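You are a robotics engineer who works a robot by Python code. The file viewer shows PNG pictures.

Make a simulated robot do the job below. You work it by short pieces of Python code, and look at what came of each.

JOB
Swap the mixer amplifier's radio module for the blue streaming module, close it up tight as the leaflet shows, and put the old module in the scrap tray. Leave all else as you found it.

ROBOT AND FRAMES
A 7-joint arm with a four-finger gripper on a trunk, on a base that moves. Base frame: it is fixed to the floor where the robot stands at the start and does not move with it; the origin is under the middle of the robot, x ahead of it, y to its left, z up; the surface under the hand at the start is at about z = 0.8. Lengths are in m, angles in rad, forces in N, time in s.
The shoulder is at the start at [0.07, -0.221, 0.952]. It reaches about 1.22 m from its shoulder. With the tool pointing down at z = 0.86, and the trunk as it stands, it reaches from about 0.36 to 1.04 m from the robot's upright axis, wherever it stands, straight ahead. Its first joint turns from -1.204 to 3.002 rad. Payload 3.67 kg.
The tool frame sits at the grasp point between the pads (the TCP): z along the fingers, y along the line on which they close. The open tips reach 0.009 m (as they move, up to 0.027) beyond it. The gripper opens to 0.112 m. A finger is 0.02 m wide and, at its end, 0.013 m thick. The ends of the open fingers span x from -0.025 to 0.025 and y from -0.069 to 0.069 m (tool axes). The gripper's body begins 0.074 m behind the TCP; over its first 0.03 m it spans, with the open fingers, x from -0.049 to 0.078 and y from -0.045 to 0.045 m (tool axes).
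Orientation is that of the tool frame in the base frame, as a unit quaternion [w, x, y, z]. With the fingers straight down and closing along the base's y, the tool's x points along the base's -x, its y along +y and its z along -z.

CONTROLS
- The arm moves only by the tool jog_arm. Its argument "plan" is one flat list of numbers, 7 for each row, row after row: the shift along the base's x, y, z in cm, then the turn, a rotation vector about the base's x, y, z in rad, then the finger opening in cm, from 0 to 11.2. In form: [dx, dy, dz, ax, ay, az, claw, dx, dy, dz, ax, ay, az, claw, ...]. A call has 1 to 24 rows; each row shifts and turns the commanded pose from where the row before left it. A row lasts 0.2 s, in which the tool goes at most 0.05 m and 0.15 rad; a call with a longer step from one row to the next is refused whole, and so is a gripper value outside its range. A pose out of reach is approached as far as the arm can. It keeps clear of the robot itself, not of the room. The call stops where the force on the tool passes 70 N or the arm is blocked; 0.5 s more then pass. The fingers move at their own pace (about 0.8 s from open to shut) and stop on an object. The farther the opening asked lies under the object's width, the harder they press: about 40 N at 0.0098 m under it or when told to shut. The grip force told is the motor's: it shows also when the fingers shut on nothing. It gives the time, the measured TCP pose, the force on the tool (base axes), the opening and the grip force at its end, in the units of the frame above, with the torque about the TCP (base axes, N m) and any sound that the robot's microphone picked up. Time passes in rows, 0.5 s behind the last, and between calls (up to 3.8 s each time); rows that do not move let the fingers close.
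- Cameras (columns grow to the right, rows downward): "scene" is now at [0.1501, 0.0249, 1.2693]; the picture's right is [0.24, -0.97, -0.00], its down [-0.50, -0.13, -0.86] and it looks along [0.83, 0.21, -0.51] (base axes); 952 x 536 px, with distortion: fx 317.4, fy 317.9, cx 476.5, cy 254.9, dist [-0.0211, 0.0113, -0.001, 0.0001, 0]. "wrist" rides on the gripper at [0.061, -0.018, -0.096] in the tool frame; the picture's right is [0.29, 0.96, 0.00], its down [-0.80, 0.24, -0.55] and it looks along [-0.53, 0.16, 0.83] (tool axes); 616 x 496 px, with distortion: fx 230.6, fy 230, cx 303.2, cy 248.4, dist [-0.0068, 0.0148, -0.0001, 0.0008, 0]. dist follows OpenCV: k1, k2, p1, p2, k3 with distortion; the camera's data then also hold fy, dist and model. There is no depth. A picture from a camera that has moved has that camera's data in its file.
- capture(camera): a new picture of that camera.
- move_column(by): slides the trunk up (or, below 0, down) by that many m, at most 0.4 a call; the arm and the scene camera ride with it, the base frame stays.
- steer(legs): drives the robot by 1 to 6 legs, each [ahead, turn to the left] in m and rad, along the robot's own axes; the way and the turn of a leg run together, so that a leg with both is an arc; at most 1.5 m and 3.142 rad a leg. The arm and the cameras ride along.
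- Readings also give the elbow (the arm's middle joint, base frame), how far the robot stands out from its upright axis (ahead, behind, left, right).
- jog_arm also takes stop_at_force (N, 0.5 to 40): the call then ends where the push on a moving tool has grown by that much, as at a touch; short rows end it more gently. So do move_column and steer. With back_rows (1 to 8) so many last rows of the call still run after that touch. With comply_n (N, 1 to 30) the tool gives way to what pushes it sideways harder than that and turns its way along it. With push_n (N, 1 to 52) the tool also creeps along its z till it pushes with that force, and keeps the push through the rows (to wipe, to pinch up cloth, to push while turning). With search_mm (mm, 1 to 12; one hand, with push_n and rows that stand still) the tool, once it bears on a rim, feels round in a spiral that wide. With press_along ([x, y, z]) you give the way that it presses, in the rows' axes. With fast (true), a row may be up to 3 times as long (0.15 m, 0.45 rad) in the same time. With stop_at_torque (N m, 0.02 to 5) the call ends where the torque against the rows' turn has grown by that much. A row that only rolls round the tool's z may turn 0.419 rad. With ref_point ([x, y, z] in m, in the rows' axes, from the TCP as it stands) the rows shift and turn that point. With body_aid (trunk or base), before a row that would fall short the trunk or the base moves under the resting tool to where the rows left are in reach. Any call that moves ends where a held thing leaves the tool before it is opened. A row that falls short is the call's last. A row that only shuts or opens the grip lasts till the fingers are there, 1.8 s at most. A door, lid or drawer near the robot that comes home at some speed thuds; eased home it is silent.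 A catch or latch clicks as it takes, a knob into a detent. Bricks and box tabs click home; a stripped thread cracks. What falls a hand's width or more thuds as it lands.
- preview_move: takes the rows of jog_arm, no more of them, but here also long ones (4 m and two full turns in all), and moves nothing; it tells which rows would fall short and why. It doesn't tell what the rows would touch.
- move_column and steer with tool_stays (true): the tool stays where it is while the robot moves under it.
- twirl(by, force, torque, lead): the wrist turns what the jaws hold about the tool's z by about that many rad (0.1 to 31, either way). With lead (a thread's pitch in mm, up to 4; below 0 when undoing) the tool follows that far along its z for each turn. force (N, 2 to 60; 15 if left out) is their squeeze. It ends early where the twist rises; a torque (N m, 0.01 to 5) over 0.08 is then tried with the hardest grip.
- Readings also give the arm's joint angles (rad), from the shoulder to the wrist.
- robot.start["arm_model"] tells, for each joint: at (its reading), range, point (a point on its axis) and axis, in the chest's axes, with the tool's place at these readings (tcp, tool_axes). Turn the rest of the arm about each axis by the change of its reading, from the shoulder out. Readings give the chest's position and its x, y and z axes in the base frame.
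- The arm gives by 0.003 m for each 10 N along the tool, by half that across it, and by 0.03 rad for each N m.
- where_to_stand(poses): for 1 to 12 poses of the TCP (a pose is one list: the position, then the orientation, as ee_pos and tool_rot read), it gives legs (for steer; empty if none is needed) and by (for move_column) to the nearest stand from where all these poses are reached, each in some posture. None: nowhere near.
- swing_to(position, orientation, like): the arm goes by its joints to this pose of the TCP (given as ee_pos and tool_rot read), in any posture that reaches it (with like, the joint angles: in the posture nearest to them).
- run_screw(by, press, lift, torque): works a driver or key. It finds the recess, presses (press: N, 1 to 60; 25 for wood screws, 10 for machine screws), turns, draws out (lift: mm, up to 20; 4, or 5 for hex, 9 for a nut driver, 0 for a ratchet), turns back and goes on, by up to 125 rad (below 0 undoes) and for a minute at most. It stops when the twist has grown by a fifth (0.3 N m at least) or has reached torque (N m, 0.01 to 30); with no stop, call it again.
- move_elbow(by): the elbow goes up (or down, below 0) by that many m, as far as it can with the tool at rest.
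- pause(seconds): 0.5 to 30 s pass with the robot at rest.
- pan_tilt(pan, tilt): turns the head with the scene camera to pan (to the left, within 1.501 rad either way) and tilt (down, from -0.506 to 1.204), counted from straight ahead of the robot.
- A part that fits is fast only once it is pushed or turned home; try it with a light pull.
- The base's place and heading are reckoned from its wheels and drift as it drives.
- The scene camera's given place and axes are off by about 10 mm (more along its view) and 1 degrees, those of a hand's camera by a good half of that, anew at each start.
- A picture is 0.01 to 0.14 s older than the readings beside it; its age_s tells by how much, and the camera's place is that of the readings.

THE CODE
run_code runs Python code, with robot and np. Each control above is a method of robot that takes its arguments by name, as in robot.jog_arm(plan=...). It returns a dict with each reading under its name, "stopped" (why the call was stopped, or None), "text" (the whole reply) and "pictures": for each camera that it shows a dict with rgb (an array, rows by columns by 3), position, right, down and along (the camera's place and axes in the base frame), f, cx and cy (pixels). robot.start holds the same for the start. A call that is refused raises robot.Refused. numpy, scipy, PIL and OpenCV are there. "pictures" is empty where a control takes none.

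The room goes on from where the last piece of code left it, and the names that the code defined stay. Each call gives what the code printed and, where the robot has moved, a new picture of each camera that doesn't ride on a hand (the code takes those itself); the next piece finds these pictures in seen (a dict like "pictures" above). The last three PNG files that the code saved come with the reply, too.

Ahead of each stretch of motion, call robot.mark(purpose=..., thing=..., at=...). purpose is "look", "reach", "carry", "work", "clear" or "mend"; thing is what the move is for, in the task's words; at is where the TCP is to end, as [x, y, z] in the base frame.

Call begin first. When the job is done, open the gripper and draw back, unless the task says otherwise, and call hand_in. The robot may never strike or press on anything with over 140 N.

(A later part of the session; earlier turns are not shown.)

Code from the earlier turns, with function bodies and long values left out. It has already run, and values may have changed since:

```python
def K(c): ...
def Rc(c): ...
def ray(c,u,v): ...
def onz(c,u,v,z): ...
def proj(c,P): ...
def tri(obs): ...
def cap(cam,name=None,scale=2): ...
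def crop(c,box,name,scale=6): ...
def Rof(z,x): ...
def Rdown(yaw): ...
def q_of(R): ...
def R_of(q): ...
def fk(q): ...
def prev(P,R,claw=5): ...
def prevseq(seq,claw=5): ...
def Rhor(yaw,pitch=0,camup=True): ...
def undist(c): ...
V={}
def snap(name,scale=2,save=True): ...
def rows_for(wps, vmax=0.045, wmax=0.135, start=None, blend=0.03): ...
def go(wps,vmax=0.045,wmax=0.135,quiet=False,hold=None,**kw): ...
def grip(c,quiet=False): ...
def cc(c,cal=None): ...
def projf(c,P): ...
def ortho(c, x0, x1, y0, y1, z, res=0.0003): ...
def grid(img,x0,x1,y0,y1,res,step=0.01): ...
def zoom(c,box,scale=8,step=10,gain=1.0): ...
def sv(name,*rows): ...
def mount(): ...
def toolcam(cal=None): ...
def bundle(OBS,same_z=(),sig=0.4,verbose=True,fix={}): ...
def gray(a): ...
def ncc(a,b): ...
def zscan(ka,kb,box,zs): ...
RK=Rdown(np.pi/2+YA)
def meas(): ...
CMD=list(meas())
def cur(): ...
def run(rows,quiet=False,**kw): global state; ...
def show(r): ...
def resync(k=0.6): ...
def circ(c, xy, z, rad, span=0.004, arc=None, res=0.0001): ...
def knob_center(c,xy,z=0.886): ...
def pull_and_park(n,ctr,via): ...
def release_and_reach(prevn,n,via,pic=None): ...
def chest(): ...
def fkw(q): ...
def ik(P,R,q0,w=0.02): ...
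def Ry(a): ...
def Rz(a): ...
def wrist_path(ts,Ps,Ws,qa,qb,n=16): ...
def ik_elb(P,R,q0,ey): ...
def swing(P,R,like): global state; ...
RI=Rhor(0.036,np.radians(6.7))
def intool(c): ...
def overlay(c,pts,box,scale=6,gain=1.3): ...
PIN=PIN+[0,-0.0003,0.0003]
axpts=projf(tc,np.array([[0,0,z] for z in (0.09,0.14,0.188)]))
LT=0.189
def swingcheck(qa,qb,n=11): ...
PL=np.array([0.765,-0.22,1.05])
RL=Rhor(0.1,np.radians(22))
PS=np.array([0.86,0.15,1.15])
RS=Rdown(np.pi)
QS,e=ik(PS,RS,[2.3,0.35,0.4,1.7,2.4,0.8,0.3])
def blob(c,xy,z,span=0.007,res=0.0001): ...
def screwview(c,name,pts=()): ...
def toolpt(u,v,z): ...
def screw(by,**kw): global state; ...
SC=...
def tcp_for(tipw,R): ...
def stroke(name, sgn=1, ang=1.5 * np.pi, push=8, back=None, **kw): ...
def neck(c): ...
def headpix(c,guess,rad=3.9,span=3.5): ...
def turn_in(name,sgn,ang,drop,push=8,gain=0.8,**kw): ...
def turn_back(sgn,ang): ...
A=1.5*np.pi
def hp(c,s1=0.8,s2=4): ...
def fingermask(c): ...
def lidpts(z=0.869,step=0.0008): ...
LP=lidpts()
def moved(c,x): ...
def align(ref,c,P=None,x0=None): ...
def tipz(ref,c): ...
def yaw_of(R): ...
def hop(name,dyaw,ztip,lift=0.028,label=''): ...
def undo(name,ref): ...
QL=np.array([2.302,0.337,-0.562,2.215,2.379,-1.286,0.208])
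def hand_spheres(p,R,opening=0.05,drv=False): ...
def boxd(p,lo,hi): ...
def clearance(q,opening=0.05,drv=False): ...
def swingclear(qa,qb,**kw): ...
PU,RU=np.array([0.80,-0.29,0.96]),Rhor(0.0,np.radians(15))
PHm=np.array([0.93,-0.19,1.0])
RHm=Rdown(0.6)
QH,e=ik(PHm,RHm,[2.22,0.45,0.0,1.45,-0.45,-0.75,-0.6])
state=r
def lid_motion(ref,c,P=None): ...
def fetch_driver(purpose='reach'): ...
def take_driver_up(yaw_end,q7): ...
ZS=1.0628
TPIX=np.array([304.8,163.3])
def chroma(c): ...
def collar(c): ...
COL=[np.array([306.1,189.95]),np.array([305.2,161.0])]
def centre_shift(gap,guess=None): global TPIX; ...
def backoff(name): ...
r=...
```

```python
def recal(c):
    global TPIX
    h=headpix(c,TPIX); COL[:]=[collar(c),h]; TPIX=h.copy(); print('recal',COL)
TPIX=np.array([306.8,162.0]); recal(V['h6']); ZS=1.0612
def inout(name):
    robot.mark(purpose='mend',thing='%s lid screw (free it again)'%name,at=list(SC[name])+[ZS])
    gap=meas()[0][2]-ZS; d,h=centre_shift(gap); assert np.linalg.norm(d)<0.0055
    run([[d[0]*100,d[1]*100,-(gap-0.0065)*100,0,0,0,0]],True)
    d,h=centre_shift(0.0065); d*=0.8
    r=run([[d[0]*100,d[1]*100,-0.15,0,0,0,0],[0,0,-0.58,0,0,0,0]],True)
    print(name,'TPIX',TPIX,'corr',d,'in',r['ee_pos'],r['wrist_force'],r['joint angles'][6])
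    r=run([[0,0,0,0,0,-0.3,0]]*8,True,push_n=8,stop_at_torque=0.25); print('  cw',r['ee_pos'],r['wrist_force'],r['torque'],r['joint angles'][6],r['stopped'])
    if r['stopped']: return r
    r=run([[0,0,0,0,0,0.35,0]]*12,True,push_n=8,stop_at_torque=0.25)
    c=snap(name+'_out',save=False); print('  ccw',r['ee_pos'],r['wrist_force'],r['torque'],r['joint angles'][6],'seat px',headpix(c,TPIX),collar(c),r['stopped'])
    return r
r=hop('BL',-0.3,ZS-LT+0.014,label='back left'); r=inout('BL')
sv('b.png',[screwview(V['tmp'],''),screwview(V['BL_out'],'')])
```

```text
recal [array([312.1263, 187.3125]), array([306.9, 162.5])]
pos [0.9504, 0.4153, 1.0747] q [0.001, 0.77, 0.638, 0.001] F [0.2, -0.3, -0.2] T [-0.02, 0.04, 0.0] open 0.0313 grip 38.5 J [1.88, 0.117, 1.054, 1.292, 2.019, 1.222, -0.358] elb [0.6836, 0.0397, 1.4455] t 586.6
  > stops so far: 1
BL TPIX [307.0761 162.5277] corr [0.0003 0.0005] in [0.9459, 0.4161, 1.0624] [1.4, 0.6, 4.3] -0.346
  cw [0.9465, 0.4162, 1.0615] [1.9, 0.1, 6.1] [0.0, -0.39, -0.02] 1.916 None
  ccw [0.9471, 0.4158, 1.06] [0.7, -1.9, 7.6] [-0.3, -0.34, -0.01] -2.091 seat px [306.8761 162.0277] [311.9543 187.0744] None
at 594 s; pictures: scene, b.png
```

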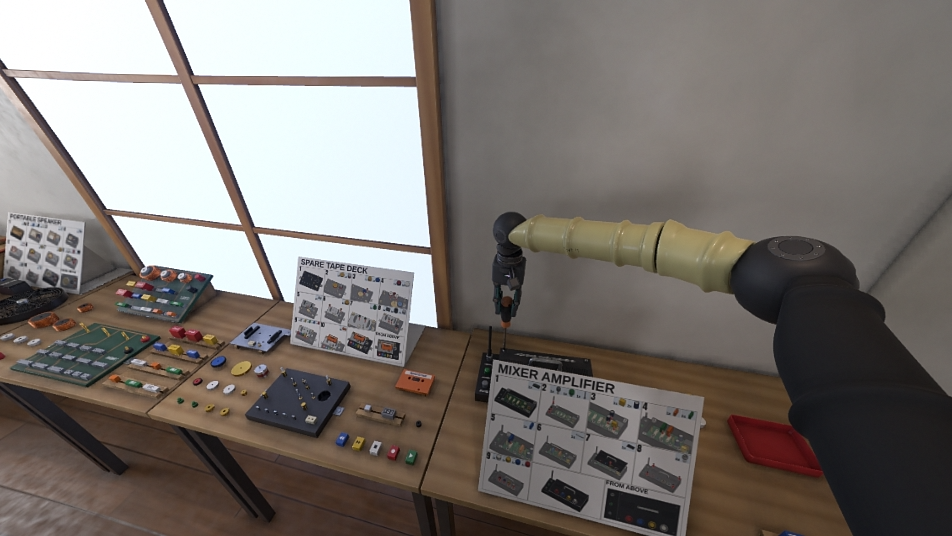

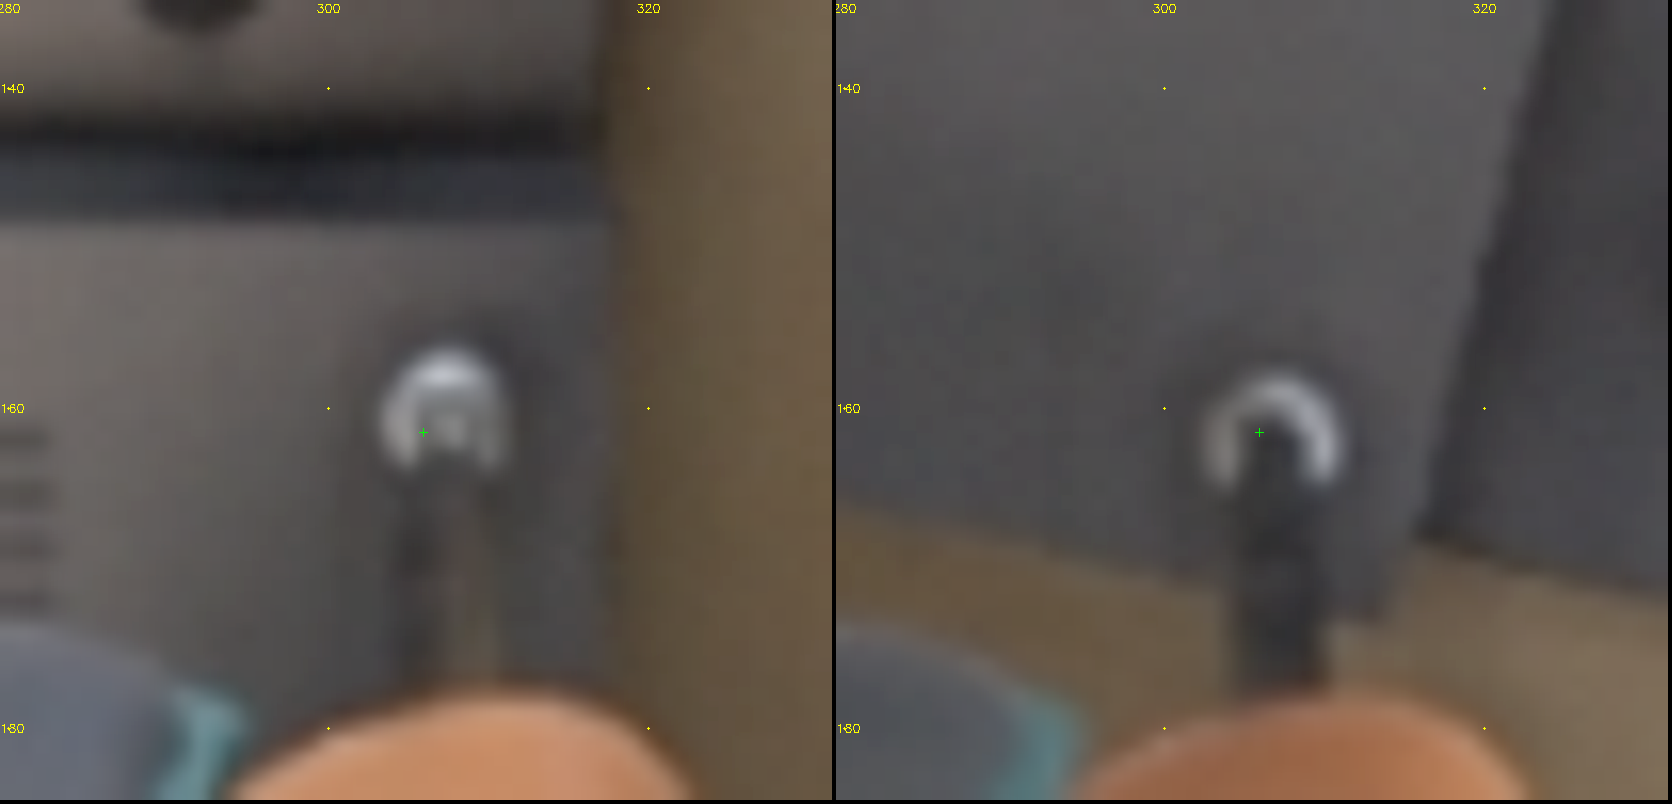

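```python
r=hop('FL',-1.55,ZS-LT+0.014,label='front left'); r=inout('FL')
sv('b.png',[screwview(V['tmp'],''),screwview(V['FL_out'],'')])
```

```text
pos [0.8253, 0.403, 1.0752] q [0.001, 0.685, 0.728, 0.003] F [-0.7, -0.4, -1.1] T [0.0, -0.02, 0.0] open 0.0313 grip 38.7 J [1.923, 0.241, 1.115, 1.674, 1.894, 1.185, -0.33] elb [0.67, -0.0192, 1.4632] t 596.7
  > stops so far: 1
FL TPIX [306.9604 162.0424] corr [-0.0011  0.0002] in [0.8202, 0.4032, 1.0629] [-0.5, -0.6, 2.9] -0.318
  cw [0.8211, 0.4038, 1.0608] [-0.4, 2.9, 7.5] [0.46, 0.09, -0.03] 1.946 None
  ccw [0.8206, 0.4002, 1.0618] [0.3, -3.3, 7.2] [-0.6, -0.06, -0.03] -2.082 seat px [306.6604 163.3424] [311.7634 187.546 ] None
at 604 s; pictures: scene, b.png
```

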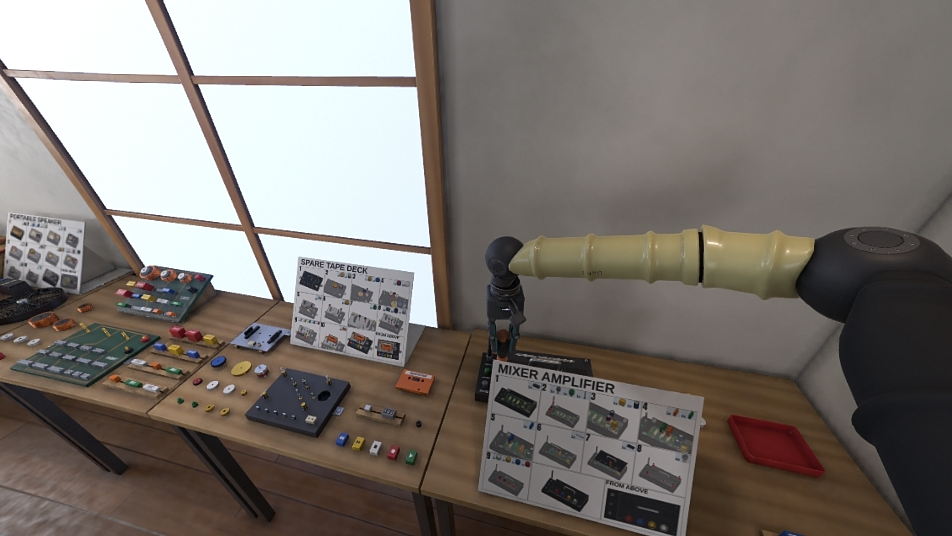

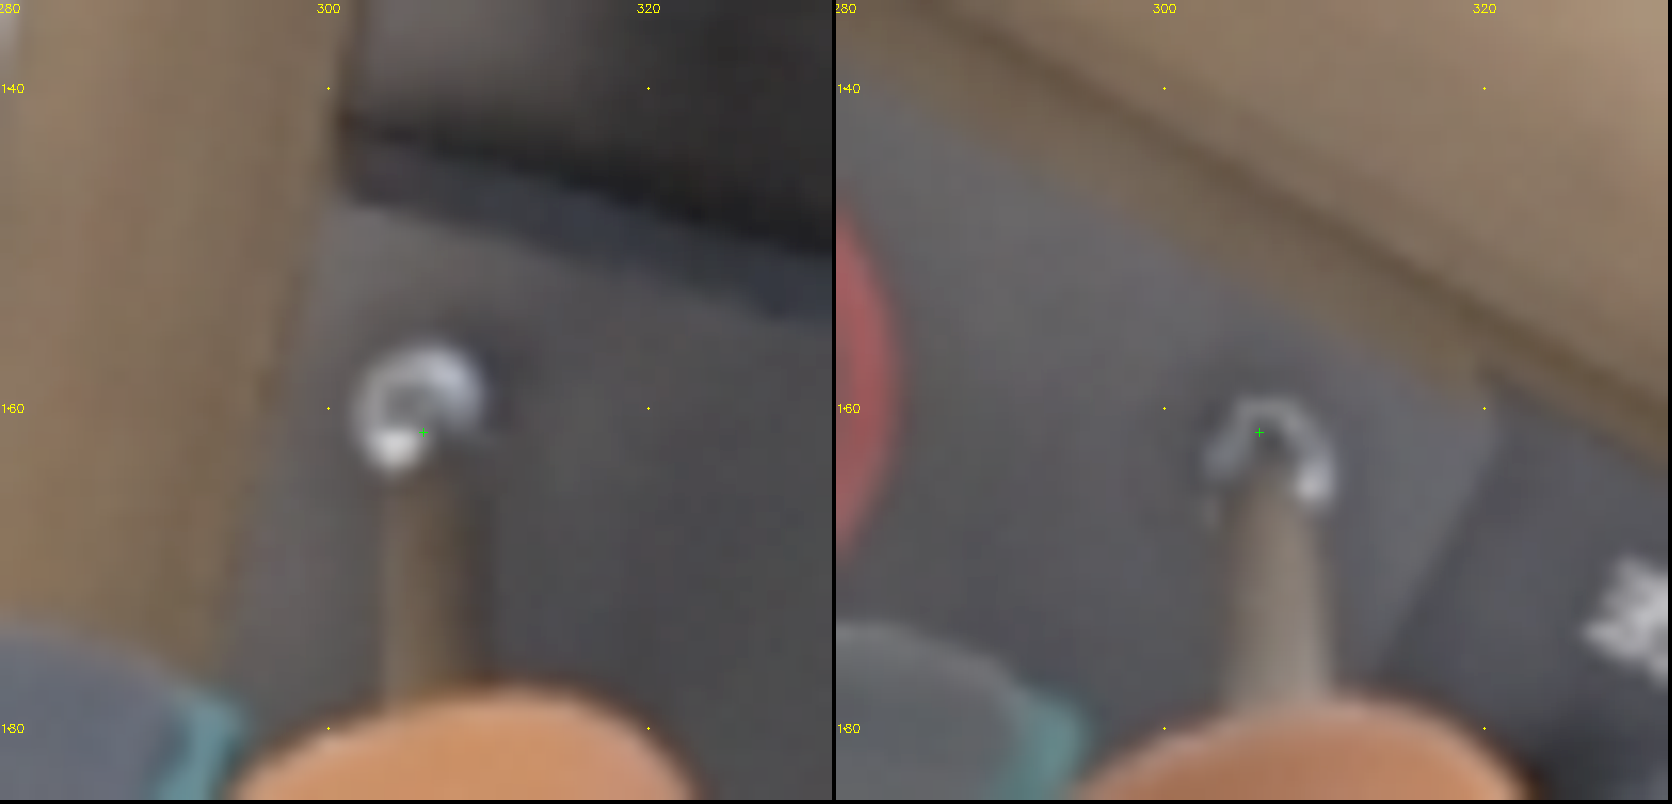

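```python
def driver_to_tray(purpose='carry'):
    robot.mark(purpose=purpose,thing='screwdriver to its rest on the tray',at=list(PIN))
    CMD[:]=list(meas()); p,R=cur(); R=Rdown(yaw_of(R))
    Pu=np.array([max(p[0],0.85),p[1]-0.03 if p[1]>0.3 else p[1],1.14])
    r=go([(p+[0,0,0.03],R,0),(Pu,R,0)],quiet=True); assert not r['stopped']
    c=snap('f3',save=False)
    cl=swingclear(np.array(state['joint angles']),QS,opening=0.032,drv=True); print(cl); assert cl['amp']>0.015 and cl['leaf']>0.02 and cl['ant']>0.03
    r=swing(PS,RS,QS); assert not r['stopped']
    c=snap('f4',save=False)
    r=swing(PL,RL,QL); assert not r['stopped']; resync()
    r=go([(PIN+[-0.003,0.004,0.045],RI,0),(PIN+[0,0,0.012],RI,0)]); assert not r['stopped']; resync()
    c=snap('f5',save=False)
driver_to_tray('mend')
sv('a.png',[overlay(V[k],axpts,(255,145,375,310),5) for k in ('d11','f5')])
sv('b.png',grid(ortho(cc(V['f4']),0.80,1.0,0.13,0.44,0.870,0.00025),0.80,1.0,0.13,0.44,0.00025,0.01))
```

```text
{'leaf': np.float64(0.057), 'wall': np.float64(0.132), 'door': np.float64(0.319), 'table': np.float64(0.124), 'amp': np.float64(0.026), 'ant': np.float64(0.1), 'mod': np.float64(0.4), 'tray': np.float64(0.362)}
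pos [0.8601, 0.149, 1.1494] q [-0.001, 1.0, 0.001, 0.001] F [0.4, 0.3, -0.1] T [0.0, -0.02, -0.04] open 0.0313 grip 38.8 J [2.431, 0.278, 0.419, 1.782, 2.499, 0.855, 0.627] elb [0.5387, -0.0561, 1.6627] t 610.1
  > stops so far: 1
pos [0.7651, -0.22, 1.0487] q [-0.03, 0.83, 0.042, 0.556] F [-0.1, -0.5, -0.9] T [0.0, 0.07, 0.01] open 0.0313 grip 38.6 J [2.318, 0.372, -0.546, 2.21, 2.363, -1.255, 0.18] elb [0.5561, -0.1386, 1.6038] t 614.3
  > stops so far: 1
pos [0.7945, -0.3175, 0.8573] q [-0.012, 0.747, 0.012, 0.664] F [-0.6, 0.4, -1.5] T [0.01, 0.04, -0.01] open 0.0313 grip 38.2 J [1.799, 0.672, -0.262, 1.756, 2.405, -1.538, 0.084] elb [0.5827, -0.2609, 1.3595] t 616.0
  > stops so far: 1
at 616 s; pictures: scene, a.png, b.png
```

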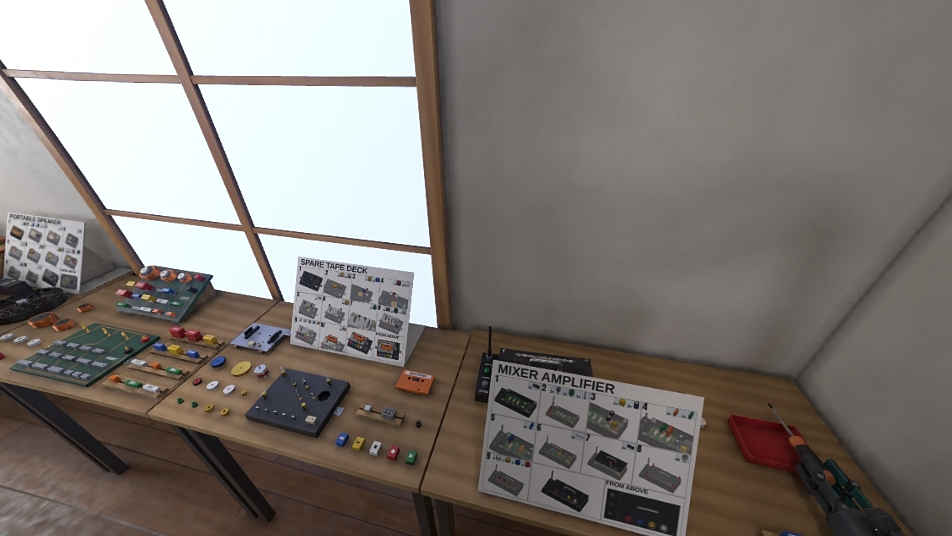

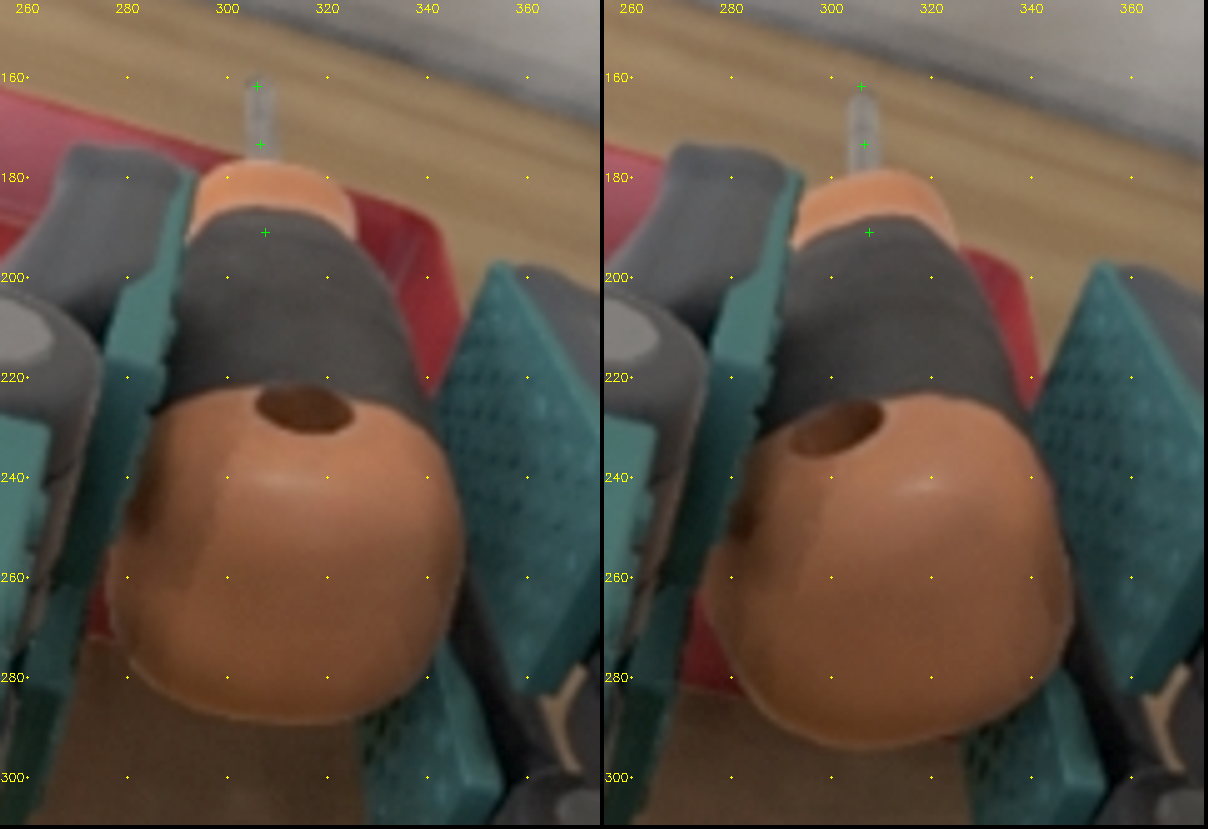

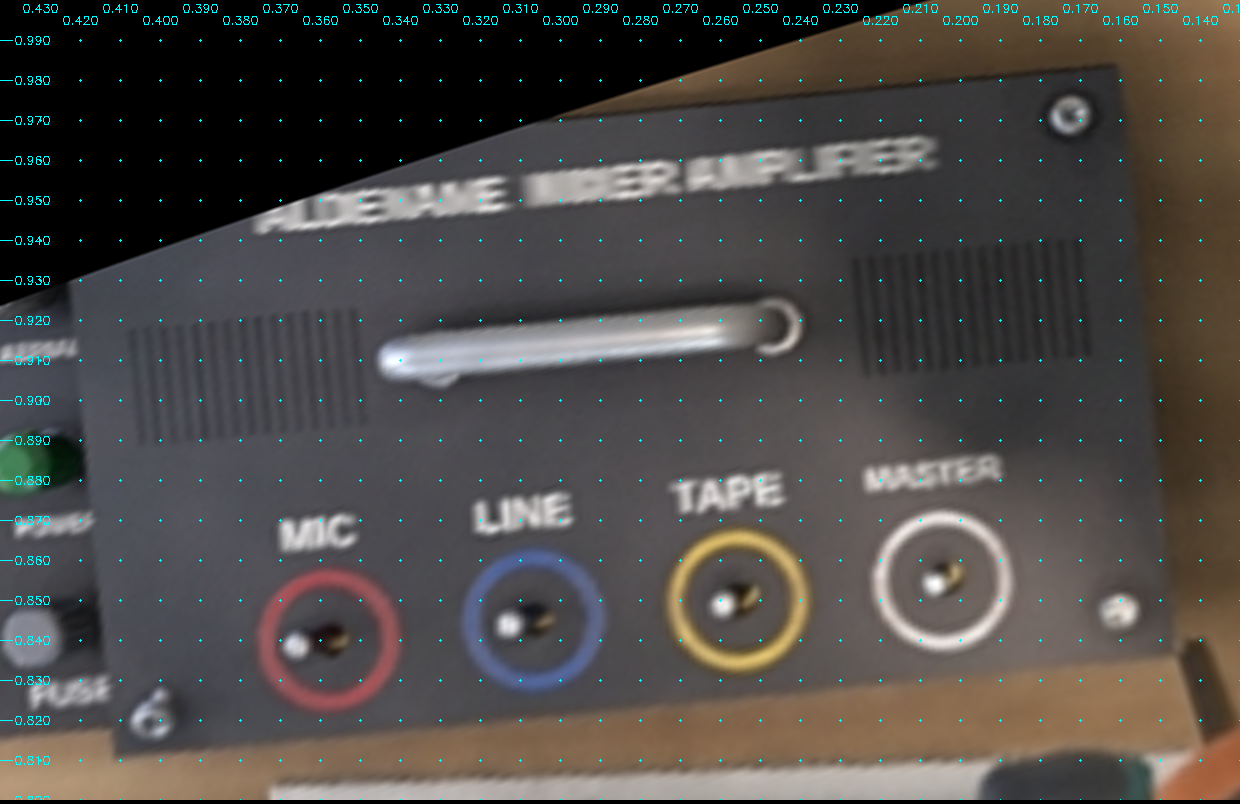

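```python
print(cur(), CMD if 'CMD' in globals() else None)
robot.mark(purpose="carry", thing="screwdriver", at=[float(x) for x in PIN])
r=go([(PIN+np.array([0,0,-0.001]),RI,0)],vmax=0.002,stop_at_force=3)
robot.mark(purpose="clear", thing="screwdriver", at=[float(x) for x in PIN])
r=run([[0]*6+[3.0],[0]*6+[3.6],[0]*6+[4.4]])
c=snap('h1',save=True)
```

```text
(array([ 0.7947, -0.3177,  0.8574]), array([[ 0.117 ,  0.0347,  0.9925],
       [ 0.0029, -0.9994,  0.0346],
       [ 0.9931, -0.0012, -0.117 ]])) [array([ 0.7947, -0.3177,  0.8574]), array([[ 0.117 ,  0.0347,  0.9925],
       [ 0.0029, -0.9994,  0.0346],
       [ 0.9931, -0.0012, -0.117 ]])]
pos [0.7943, -0.3183, 0.8488] q [-0.013, 0.747, 0.013, 0.665] F [0.1, -0.7, -0.2] T [0.0, 0.05, -0.01] open 0.0313 grip 38.1 J [1.782, 0.667, -0.255, 1.744, 2.412, -1.541, 0.089] elb [0.5866, -0.2572, 1.3502] t 617.9
  > stops so far: 1
  > stopped in row 7: the force on the tool changed by as much as was asked; the commanded pose now lies on the row's line, as far along as the tool got
pos [0.7964, -0.3181, 0.848] q [-0.01, 0.747, 0.015, 0.664] F [0.0, 0.2, 0.5] T [0.01, -0.03, 0.03] open 0.0435 grip 0.0 J [1.78, 0.667, -0.255, 1.742, 2.412, -1.541, 0.084] elb [0.5877, -0.2564, 1.3516] t 619.1
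  > mean force: [0.07, -0.05, -0.21]
  > stops so far: 1
at 619 s; pictures: scene, h1.png
```

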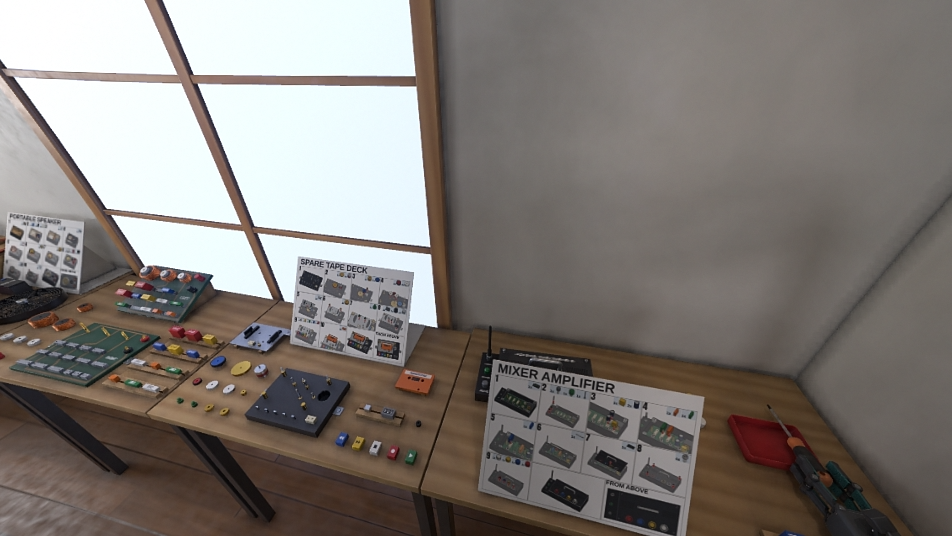

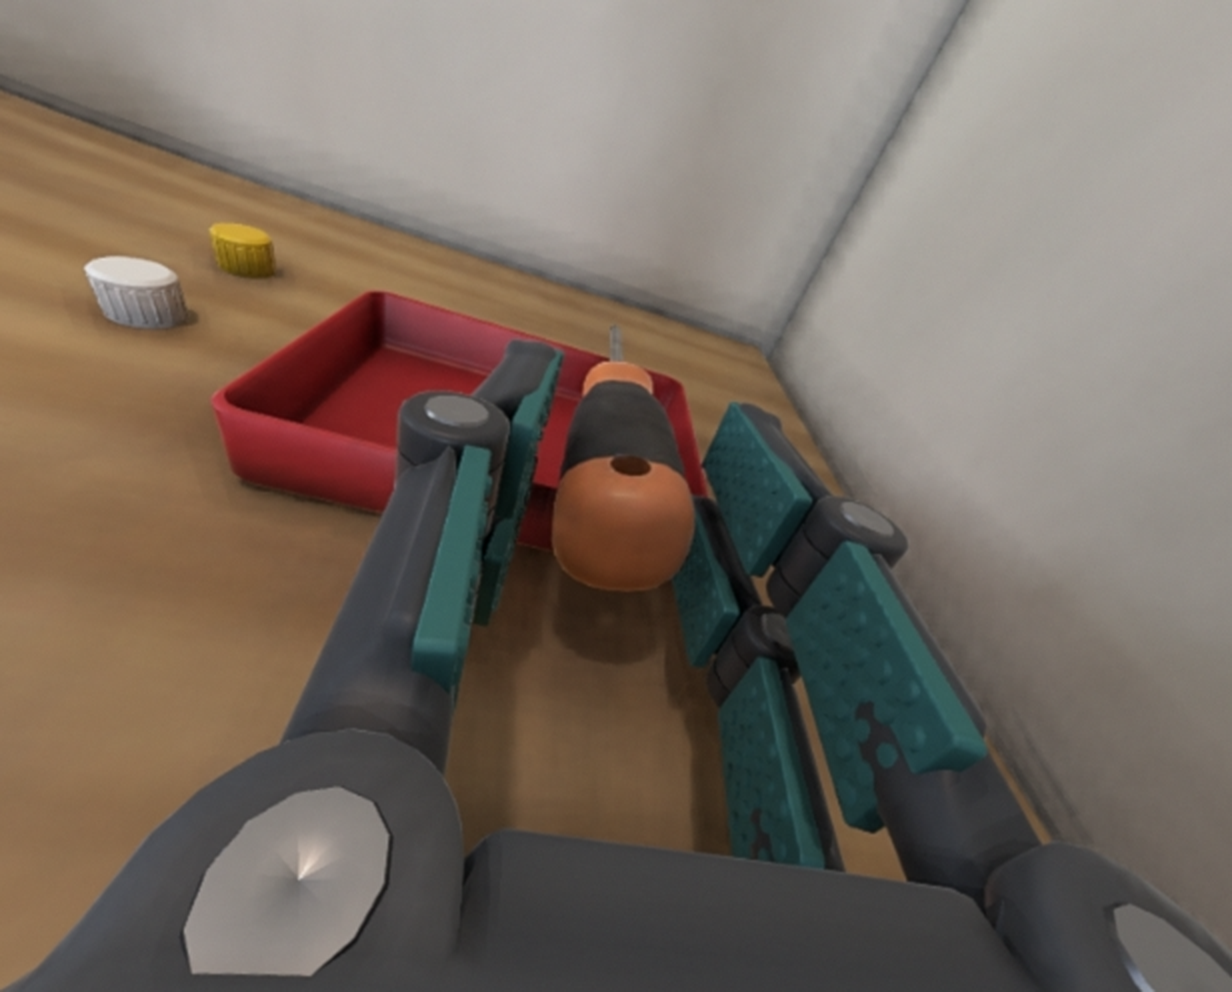

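```python
p,_=cur()
robot.mark(purpose="reach", thing="lid handle", at=[0.915,0.288,0.965])
r=go([(p+np.array([-0.003,0,0.045]),RI,4.8),(PU,RU,4.8)])
c=snap('h2')
r=swing(PHm,RHm,QH)
r=go([([0.922,0.2,0.99],RK,3.6),([0.915,0.288,0.965],RK,3.2)])
c=snap('h3',save=True)
import inspect
```

```text
pos [0.7999, -0.2885, 0.9589] q [0.0, 0.792, 0.002, 0.61] F [0.9, -1.4, -0.4] T [0.03, -0.03, 0.01] open 0.0476 grip 0.0 J [2.1, 0.548, -0.422, 1.986, 2.454, -1.361, 0.11] elb [0.5784, -0.2127, 1.4914] t 621.1
  > stops so far: 1
pos [0.93, -0.1899, 1.0004] q [-0.001, -0.295, 0.955, 0.0] F [-0.1, -0.1, 0.4] T [0.0, 0.01, -0.01] open 0.0476 grip 0.1 J [2.21, 0.463, 0.021, 1.459, -0.428, -0.752, -0.635] elb [0.5803, -0.1617, 1.5476] t 626.6
  > stops so far: 1
pos [0.9147, 0.2883, 0.964] q [-0.002, 0.738, -0.674, -0.001] F [0.1, -0.1, 0.2] T [0.02, -0.04, -0.04] open 0.0321 grip 0.2 J [2.093, 0.005, 0.436, 1.527, -0.604, -0.702, -0.944] elb [0.6486, 0.0804, 1.5297] t 630.7
  > stops so far: 1
at 631 s; pictures: scene, h2.png, h3.png
```

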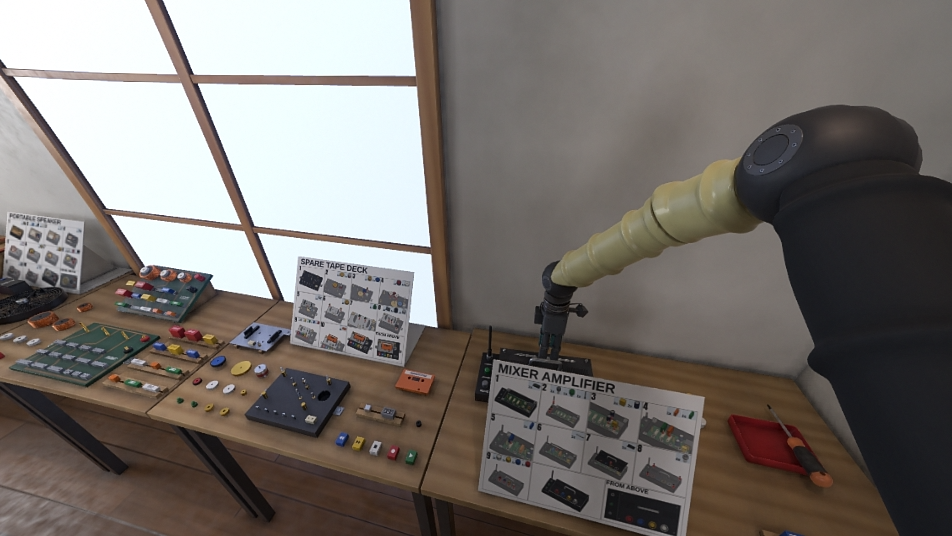

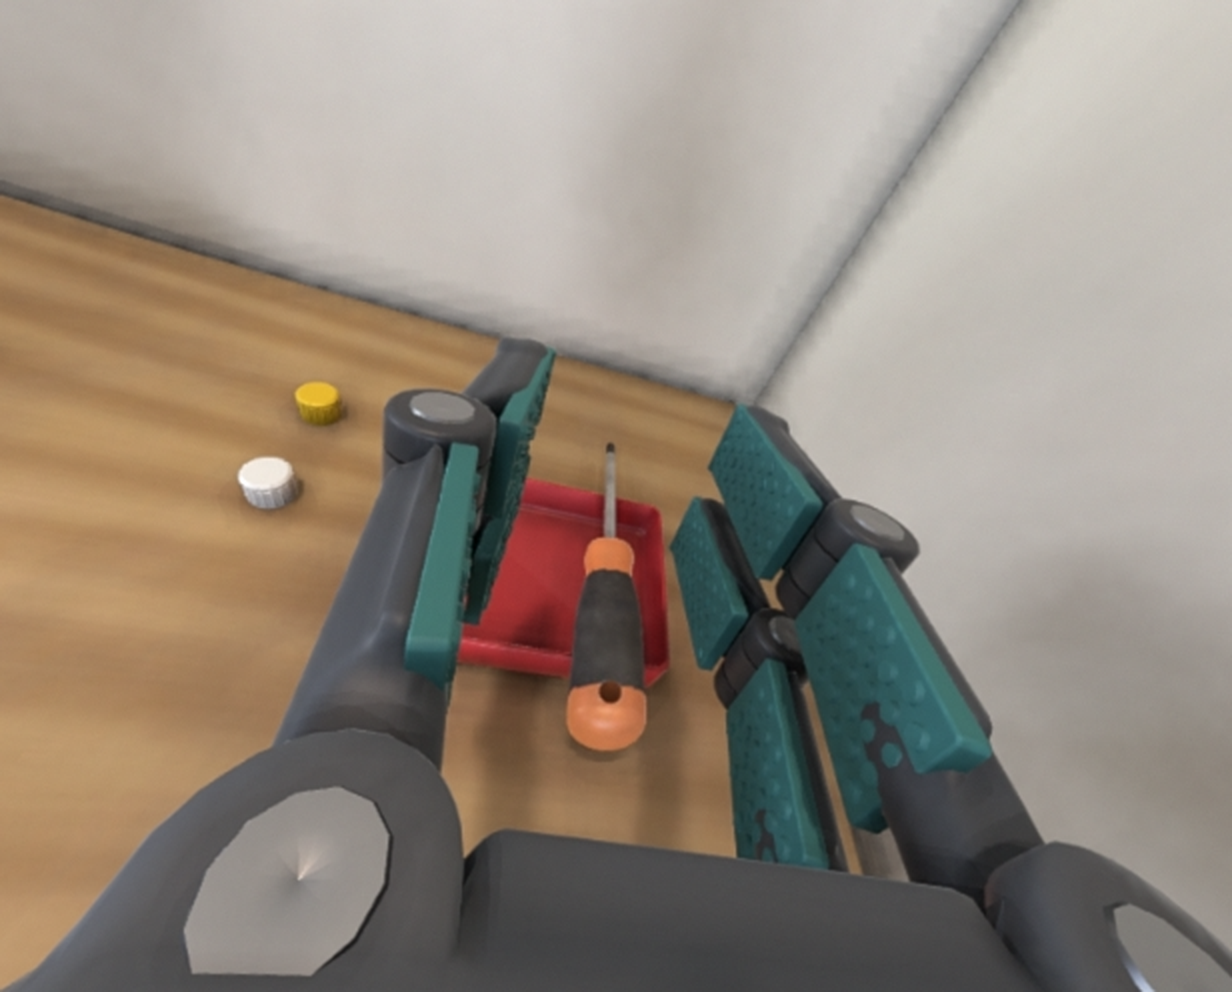

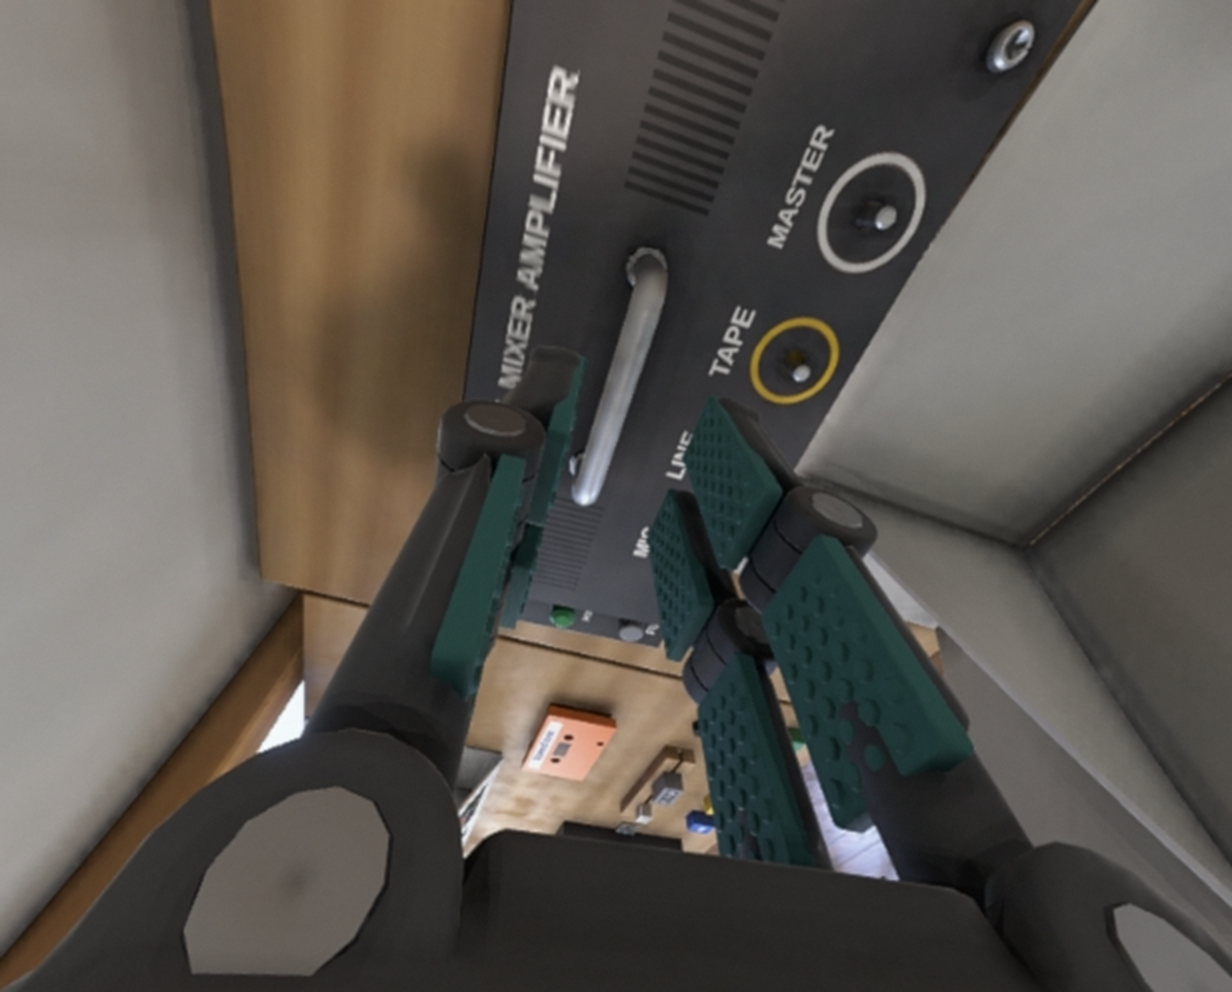

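```python
for k,v in V.items():
    try: print(k, np.round(cc(v)['position'],4), np.round(cc(v)['along'],2))
    except Exception as e: print(k,e)
print(LP.shape if hasattr(LP,'shape') else LP)
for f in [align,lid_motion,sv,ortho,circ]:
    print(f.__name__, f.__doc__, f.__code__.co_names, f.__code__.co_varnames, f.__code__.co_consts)
```

```text
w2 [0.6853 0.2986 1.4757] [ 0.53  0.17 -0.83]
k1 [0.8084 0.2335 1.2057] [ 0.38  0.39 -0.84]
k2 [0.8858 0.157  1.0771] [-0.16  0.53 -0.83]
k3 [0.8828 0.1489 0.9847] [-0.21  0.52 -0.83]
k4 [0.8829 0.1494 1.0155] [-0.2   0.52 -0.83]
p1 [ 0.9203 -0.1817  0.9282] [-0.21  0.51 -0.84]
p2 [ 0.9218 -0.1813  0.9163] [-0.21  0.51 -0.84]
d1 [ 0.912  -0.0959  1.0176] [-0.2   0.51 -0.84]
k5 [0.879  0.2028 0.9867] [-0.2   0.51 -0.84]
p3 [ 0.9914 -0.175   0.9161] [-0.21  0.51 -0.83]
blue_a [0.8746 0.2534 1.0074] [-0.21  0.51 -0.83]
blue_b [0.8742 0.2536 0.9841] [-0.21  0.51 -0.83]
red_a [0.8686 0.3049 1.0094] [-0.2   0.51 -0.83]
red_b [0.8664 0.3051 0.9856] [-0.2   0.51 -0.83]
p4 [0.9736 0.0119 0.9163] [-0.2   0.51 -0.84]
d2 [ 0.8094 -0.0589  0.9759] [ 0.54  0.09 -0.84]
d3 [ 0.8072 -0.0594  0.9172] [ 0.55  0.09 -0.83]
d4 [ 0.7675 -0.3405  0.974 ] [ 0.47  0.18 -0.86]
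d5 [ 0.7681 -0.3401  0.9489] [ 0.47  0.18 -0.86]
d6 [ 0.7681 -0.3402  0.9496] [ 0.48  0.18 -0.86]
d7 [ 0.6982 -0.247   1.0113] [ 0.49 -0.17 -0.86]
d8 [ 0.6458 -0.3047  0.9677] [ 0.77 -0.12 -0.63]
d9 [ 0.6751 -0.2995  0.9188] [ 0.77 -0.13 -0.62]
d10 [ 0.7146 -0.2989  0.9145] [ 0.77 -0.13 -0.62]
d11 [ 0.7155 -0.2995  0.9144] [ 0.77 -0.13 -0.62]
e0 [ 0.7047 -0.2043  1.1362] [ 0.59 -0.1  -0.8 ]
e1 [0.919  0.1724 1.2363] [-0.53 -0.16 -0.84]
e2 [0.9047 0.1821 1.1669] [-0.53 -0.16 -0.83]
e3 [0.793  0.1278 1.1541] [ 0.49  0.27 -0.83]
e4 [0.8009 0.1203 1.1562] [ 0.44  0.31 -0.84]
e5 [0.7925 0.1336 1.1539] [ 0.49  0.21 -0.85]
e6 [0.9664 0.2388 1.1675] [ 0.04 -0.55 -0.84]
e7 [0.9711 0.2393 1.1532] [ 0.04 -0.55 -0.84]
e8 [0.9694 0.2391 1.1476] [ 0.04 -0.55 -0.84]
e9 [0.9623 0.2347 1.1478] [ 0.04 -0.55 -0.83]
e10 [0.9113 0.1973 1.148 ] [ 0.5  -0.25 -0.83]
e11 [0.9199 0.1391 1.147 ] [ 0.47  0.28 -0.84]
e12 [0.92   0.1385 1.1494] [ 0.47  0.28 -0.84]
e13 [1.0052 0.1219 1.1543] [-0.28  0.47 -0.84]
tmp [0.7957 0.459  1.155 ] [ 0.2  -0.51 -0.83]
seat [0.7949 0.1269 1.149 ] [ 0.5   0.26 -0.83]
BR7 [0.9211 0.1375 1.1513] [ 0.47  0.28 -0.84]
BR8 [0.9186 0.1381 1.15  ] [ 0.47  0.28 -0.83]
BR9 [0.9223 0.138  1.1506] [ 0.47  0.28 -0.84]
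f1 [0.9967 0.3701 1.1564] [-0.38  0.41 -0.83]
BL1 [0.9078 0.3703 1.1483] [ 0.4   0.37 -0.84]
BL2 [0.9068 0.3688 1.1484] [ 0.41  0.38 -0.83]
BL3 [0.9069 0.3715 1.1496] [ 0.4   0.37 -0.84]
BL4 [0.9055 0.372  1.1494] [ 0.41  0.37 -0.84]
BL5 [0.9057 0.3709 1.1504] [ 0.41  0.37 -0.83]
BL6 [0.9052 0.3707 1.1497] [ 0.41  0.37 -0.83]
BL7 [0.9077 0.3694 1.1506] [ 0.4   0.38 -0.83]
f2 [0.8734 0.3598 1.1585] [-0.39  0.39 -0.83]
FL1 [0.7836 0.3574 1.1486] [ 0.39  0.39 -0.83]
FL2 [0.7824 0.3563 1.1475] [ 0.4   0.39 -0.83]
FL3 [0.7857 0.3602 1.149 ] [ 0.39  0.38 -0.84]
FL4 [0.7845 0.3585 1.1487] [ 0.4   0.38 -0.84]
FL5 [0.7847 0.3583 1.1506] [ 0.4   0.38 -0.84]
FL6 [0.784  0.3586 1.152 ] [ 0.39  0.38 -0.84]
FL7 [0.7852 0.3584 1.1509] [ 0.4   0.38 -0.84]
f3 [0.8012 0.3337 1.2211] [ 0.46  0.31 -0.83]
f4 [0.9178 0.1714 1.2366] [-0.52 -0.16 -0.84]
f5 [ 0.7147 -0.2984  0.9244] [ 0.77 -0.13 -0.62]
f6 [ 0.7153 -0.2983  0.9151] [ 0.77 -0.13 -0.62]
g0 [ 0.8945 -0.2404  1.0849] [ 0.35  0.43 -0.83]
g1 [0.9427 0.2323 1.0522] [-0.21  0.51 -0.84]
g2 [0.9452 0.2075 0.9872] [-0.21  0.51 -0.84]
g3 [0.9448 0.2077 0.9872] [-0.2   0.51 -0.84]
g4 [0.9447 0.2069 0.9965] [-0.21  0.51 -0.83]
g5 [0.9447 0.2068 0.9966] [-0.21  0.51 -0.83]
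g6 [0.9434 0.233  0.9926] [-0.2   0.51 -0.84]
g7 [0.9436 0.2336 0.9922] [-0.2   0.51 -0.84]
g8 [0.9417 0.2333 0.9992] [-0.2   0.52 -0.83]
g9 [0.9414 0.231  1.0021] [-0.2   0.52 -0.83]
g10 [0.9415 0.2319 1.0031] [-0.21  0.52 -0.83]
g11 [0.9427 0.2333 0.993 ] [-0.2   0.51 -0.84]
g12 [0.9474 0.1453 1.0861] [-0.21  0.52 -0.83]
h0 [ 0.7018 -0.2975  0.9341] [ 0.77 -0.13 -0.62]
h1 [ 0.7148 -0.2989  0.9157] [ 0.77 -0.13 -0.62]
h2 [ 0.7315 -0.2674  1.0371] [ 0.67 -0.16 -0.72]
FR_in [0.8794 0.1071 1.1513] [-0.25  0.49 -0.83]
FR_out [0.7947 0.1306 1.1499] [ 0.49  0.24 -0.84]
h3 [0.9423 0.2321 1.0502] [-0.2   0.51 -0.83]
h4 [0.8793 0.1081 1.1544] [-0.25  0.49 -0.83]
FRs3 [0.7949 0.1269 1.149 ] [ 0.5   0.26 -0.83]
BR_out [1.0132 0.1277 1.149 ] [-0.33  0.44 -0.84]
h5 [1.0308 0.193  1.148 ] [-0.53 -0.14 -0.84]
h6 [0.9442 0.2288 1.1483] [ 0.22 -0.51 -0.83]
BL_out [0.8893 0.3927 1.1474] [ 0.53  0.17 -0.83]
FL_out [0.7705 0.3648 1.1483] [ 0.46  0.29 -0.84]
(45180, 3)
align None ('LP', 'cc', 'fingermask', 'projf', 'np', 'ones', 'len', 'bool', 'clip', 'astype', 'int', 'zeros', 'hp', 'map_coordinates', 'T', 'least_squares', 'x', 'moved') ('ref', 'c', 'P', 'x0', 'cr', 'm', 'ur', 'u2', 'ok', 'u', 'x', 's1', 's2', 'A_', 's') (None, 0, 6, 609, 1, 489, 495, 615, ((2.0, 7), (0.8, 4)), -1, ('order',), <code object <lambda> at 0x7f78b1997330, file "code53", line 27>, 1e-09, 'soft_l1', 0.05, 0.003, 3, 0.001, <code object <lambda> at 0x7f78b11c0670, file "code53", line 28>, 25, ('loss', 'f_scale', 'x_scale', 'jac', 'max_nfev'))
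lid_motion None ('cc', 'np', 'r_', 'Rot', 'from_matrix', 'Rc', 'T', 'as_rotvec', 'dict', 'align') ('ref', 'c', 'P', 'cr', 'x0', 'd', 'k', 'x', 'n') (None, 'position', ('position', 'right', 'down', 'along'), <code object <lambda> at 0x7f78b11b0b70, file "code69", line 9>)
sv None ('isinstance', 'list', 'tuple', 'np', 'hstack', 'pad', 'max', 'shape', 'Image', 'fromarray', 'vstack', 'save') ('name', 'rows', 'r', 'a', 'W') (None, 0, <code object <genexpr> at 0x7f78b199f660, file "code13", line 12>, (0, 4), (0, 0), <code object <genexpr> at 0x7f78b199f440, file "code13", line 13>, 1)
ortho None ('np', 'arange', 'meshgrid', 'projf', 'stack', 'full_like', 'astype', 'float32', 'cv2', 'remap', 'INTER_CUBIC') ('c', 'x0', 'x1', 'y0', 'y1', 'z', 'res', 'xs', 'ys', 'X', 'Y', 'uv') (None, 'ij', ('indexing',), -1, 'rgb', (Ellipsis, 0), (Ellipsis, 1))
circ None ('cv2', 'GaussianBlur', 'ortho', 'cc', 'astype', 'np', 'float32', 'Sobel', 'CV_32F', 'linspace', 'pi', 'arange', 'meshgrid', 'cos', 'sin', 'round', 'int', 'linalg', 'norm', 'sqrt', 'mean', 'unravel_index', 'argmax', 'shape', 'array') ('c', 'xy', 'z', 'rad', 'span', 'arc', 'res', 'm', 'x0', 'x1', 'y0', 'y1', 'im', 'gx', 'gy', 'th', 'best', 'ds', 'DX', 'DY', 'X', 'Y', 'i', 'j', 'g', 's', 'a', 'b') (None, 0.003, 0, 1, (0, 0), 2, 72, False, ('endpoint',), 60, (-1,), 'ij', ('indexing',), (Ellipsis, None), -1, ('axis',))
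at 631 s; pictures: none, as the robot has not moved
```

```python
print(align(V['g1'],V['h3']))
print(align(V['g12'],V['h3']))
print(align(V['e1'],V['f4']))
box=(0.81,0.99,0.14,0.33)
ims=[]
for k in ['g1','h3']:
    ims.append(grid(ortho(cc(V[k]),*box,0.869,0.0003),*box,0.0003))
sv('o.png',ims)
ims=[]
box=(0.89,0.94,0.23,0.35)
for k in ['g1','h3']:
    ims.append(grid(ortho(cc(V[k]),*box,0.895,0.00015),*box,0.00015))
sv('o2.png',ims)
```

```text
({'position': array([0.9418, 0.2325, 1.0501]), 'right': array([-0.9304, -0.3666,  0.0025]), 'down': array([-0.3043,  0.7761,  0.5523]), 'along': array([-0.2044,  0.5131, -0.8337]), 'f': 230.6, 'cx': 303.2, 'cy': 248.4, 'fy': 230.0, 'dist': array([-0.0068,  0.0148, -0.0001,  0.0008,  0.    ]), 'model': 'radial', 'age_s': 0.034, 'rgb': array([[[145, 138, 133],
        [143, 135, 131],
        [143, 137, 131],
        ...,
        [126, 124, 120],
        [126, 124, 120],
        [127, 124, 121]],

       [[144, 137, 131],
        [143, 136, 130],
        [144, 137, 131],
        ...,
        [127, 124, 119],
        [126, 123, 119],
        [127, 123, 120]],

       [[143, 137, 130],
        [143, 136, 130],
        [143, 137, 131],
        ...,
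        [126, 123, 118],
        [126, 123, 118],
        [127, 124, 120]],

       ...,

       [[ 86,  63,  45],
        [ 88,  68,  53],
        [ 91,  76,  63],
        ...,
        [111, 107, 106],
        [109, 107, 105],
        [110, 108, 105]],

       [[ 86,  70,  58],
        [ 88,  75,  65],
        [ 89,  80,  74],
        ...,
        [111, 107, 106],
        [110, 106, 105],
        [109, 106, 104]],

       [[ 86,  77,  70],
        [ 86,  79,  74],
        [ 83,  79,  76],
        ...,
        [111, 106, 106],
        [111, 107, 105],
        [110, 107, 103]]], shape=(496, 616, 3), dtype=uint8), 'p': array([0.9147, 0.2883, 0.964 ]), 'q': [-0.002, 0.738, -0.674, -0.001], 'open': 0.0321}, array([-0.0015,  0.0022, -0.0022, -0.0004,  0.0004, -0.0001]), 16880)
({'position': array([0.9373, 0.2277, 1.0522]), 'right': array([-0.9293, -0.3688, -0.0222]), 'down': array([-0.317 ,  0.7651,  0.5605]), 'along': array([-0.1897,  0.5279, -0.8279]), 'f': 230.6, 'cx': 303.2, 'cy': 248.4, 'fy': 230.0, 'dist': array([-0.0068,  0.0148, -0.0001,  0.0008,  0.    ]), 'model': 'radial', 'age_s': 0.034, 'rgb': array([[[145, 138, 133],
        [143, 135, 131],
        [143, 137, 131],
        ...,
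        [126, 124, 120],
        [126, 124, 120],
        [127, 124, 121]],

       [[144, 137, 131],
        [143, 136, 130],
        [144, 137, 131],
        ...,
        [127, 124, 119],
        [126, 123, 119],
        [127, 123, 120]],

       [[143, 137, 130],
        [143, 136, 130],
        [143, 137, 131],
        ...,
        [126, 123, 118],
        [126, 123, 118],
        [127, 124, 120]],

       ...,

       [[ 86,  63,  45],
        [ 88,  68,  53],
        [ 91,  76,  63],
        ...,
        [111, 107, 106],
        [109, 107, 105],
        [110, 108, 105]],

       [[ 86,  70,  58],
        [ 88,  75,  65],
        [ 89,  80,  74],
        ...,
        [111, 107, 106],
        [110, 106, 105],
        [109, 106, 104]],

       [[ 86,  77,  70],
        [ 86,  79,  74],
        [ 83,  79,  76],
        ...,
        [111, 106, 106],
        [111, 107, 105],
        [110, 107, 103]]], shape=(496, 616, 3), dtype=uint8), 'p': array([0.9147, 0.2883, 0.964 ]), 'q': [-0.002, 0.738, -0.674, -0.001], 'open': 0.0321}, array([ 0.0169, -0.0171,  0.0003, -0.005 , -0.0043,  0.0021]), 4020)
({'position': array([0.9187, 0.1715, 1.2358]), 'right': array([ 0.2815, -0.9595,  0.0013]), 'down': array([-0.8033, -0.2349,  0.5473]), 'along': array([-0.5248, -0.1552, -0.837 ]), 'f': 230.6, 'cx': 303.2, 'cy': 248.4, 'fy': 230.0, 'dist': array([-0.0068,  0.0148, -0.0001,  0.0008,  0.    ]), 'model': 'radial', 'age_s': 0.026, 'rgb': array([[[165, 137, 108],
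        [166, 138, 109],
        [163, 136, 106],
        ...,
        [ 85,  78,  69],
        [ 84,  77,  68],
        [ 86,  78,  70]],

       [[165, 137, 109],
        [165, 137, 108],
        [164, 136, 107],
        ...,
        [ 83,  75,  67],
        [ 82,  74,  66],
        [ 85,  75,  68]],

       [[166, 139, 110],
        [165, 138, 109],
        [167, 139, 110],
        ...,
        [ 81,  73,  64],
        [ 81,  73,  65],
        [ 81,  72,  64]],

       ...,

       [[ 29,  29,  37],
        [ 42,  42,  50],
        [ 72,  72,  78],
        ...,
        [117, 115, 111],
        [118, 116, 112],
        [118, 116, 113]],

       [[ 59,  59,  66],
        [ 81,  80,  86],
        [ 97,  95, 102],
        ...,
        [118, 116, 112],
        [118, 115, 112],
        [118, 115, 113]],

       [[ 92,  91,  96],
        [ 99,  98, 104],
        [103, 102, 109],
        ...,
        [118, 116, 112],
        [118, 115, 113],
        [118, 114, 113]]], shape=(496, 616, 3), dtype=uint8), 'p': array([0.8601, 0.149 , 1.1494]), 'q': [-0.001, 1.0, 0.001, 0.001], 'open': 0.0313}, array([ 0.0002, -0.001 , -0.0063,  0.0008,  0.0001, -0.0008]), 42123)
at 631 s; pictures: o.png, o2.png
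```

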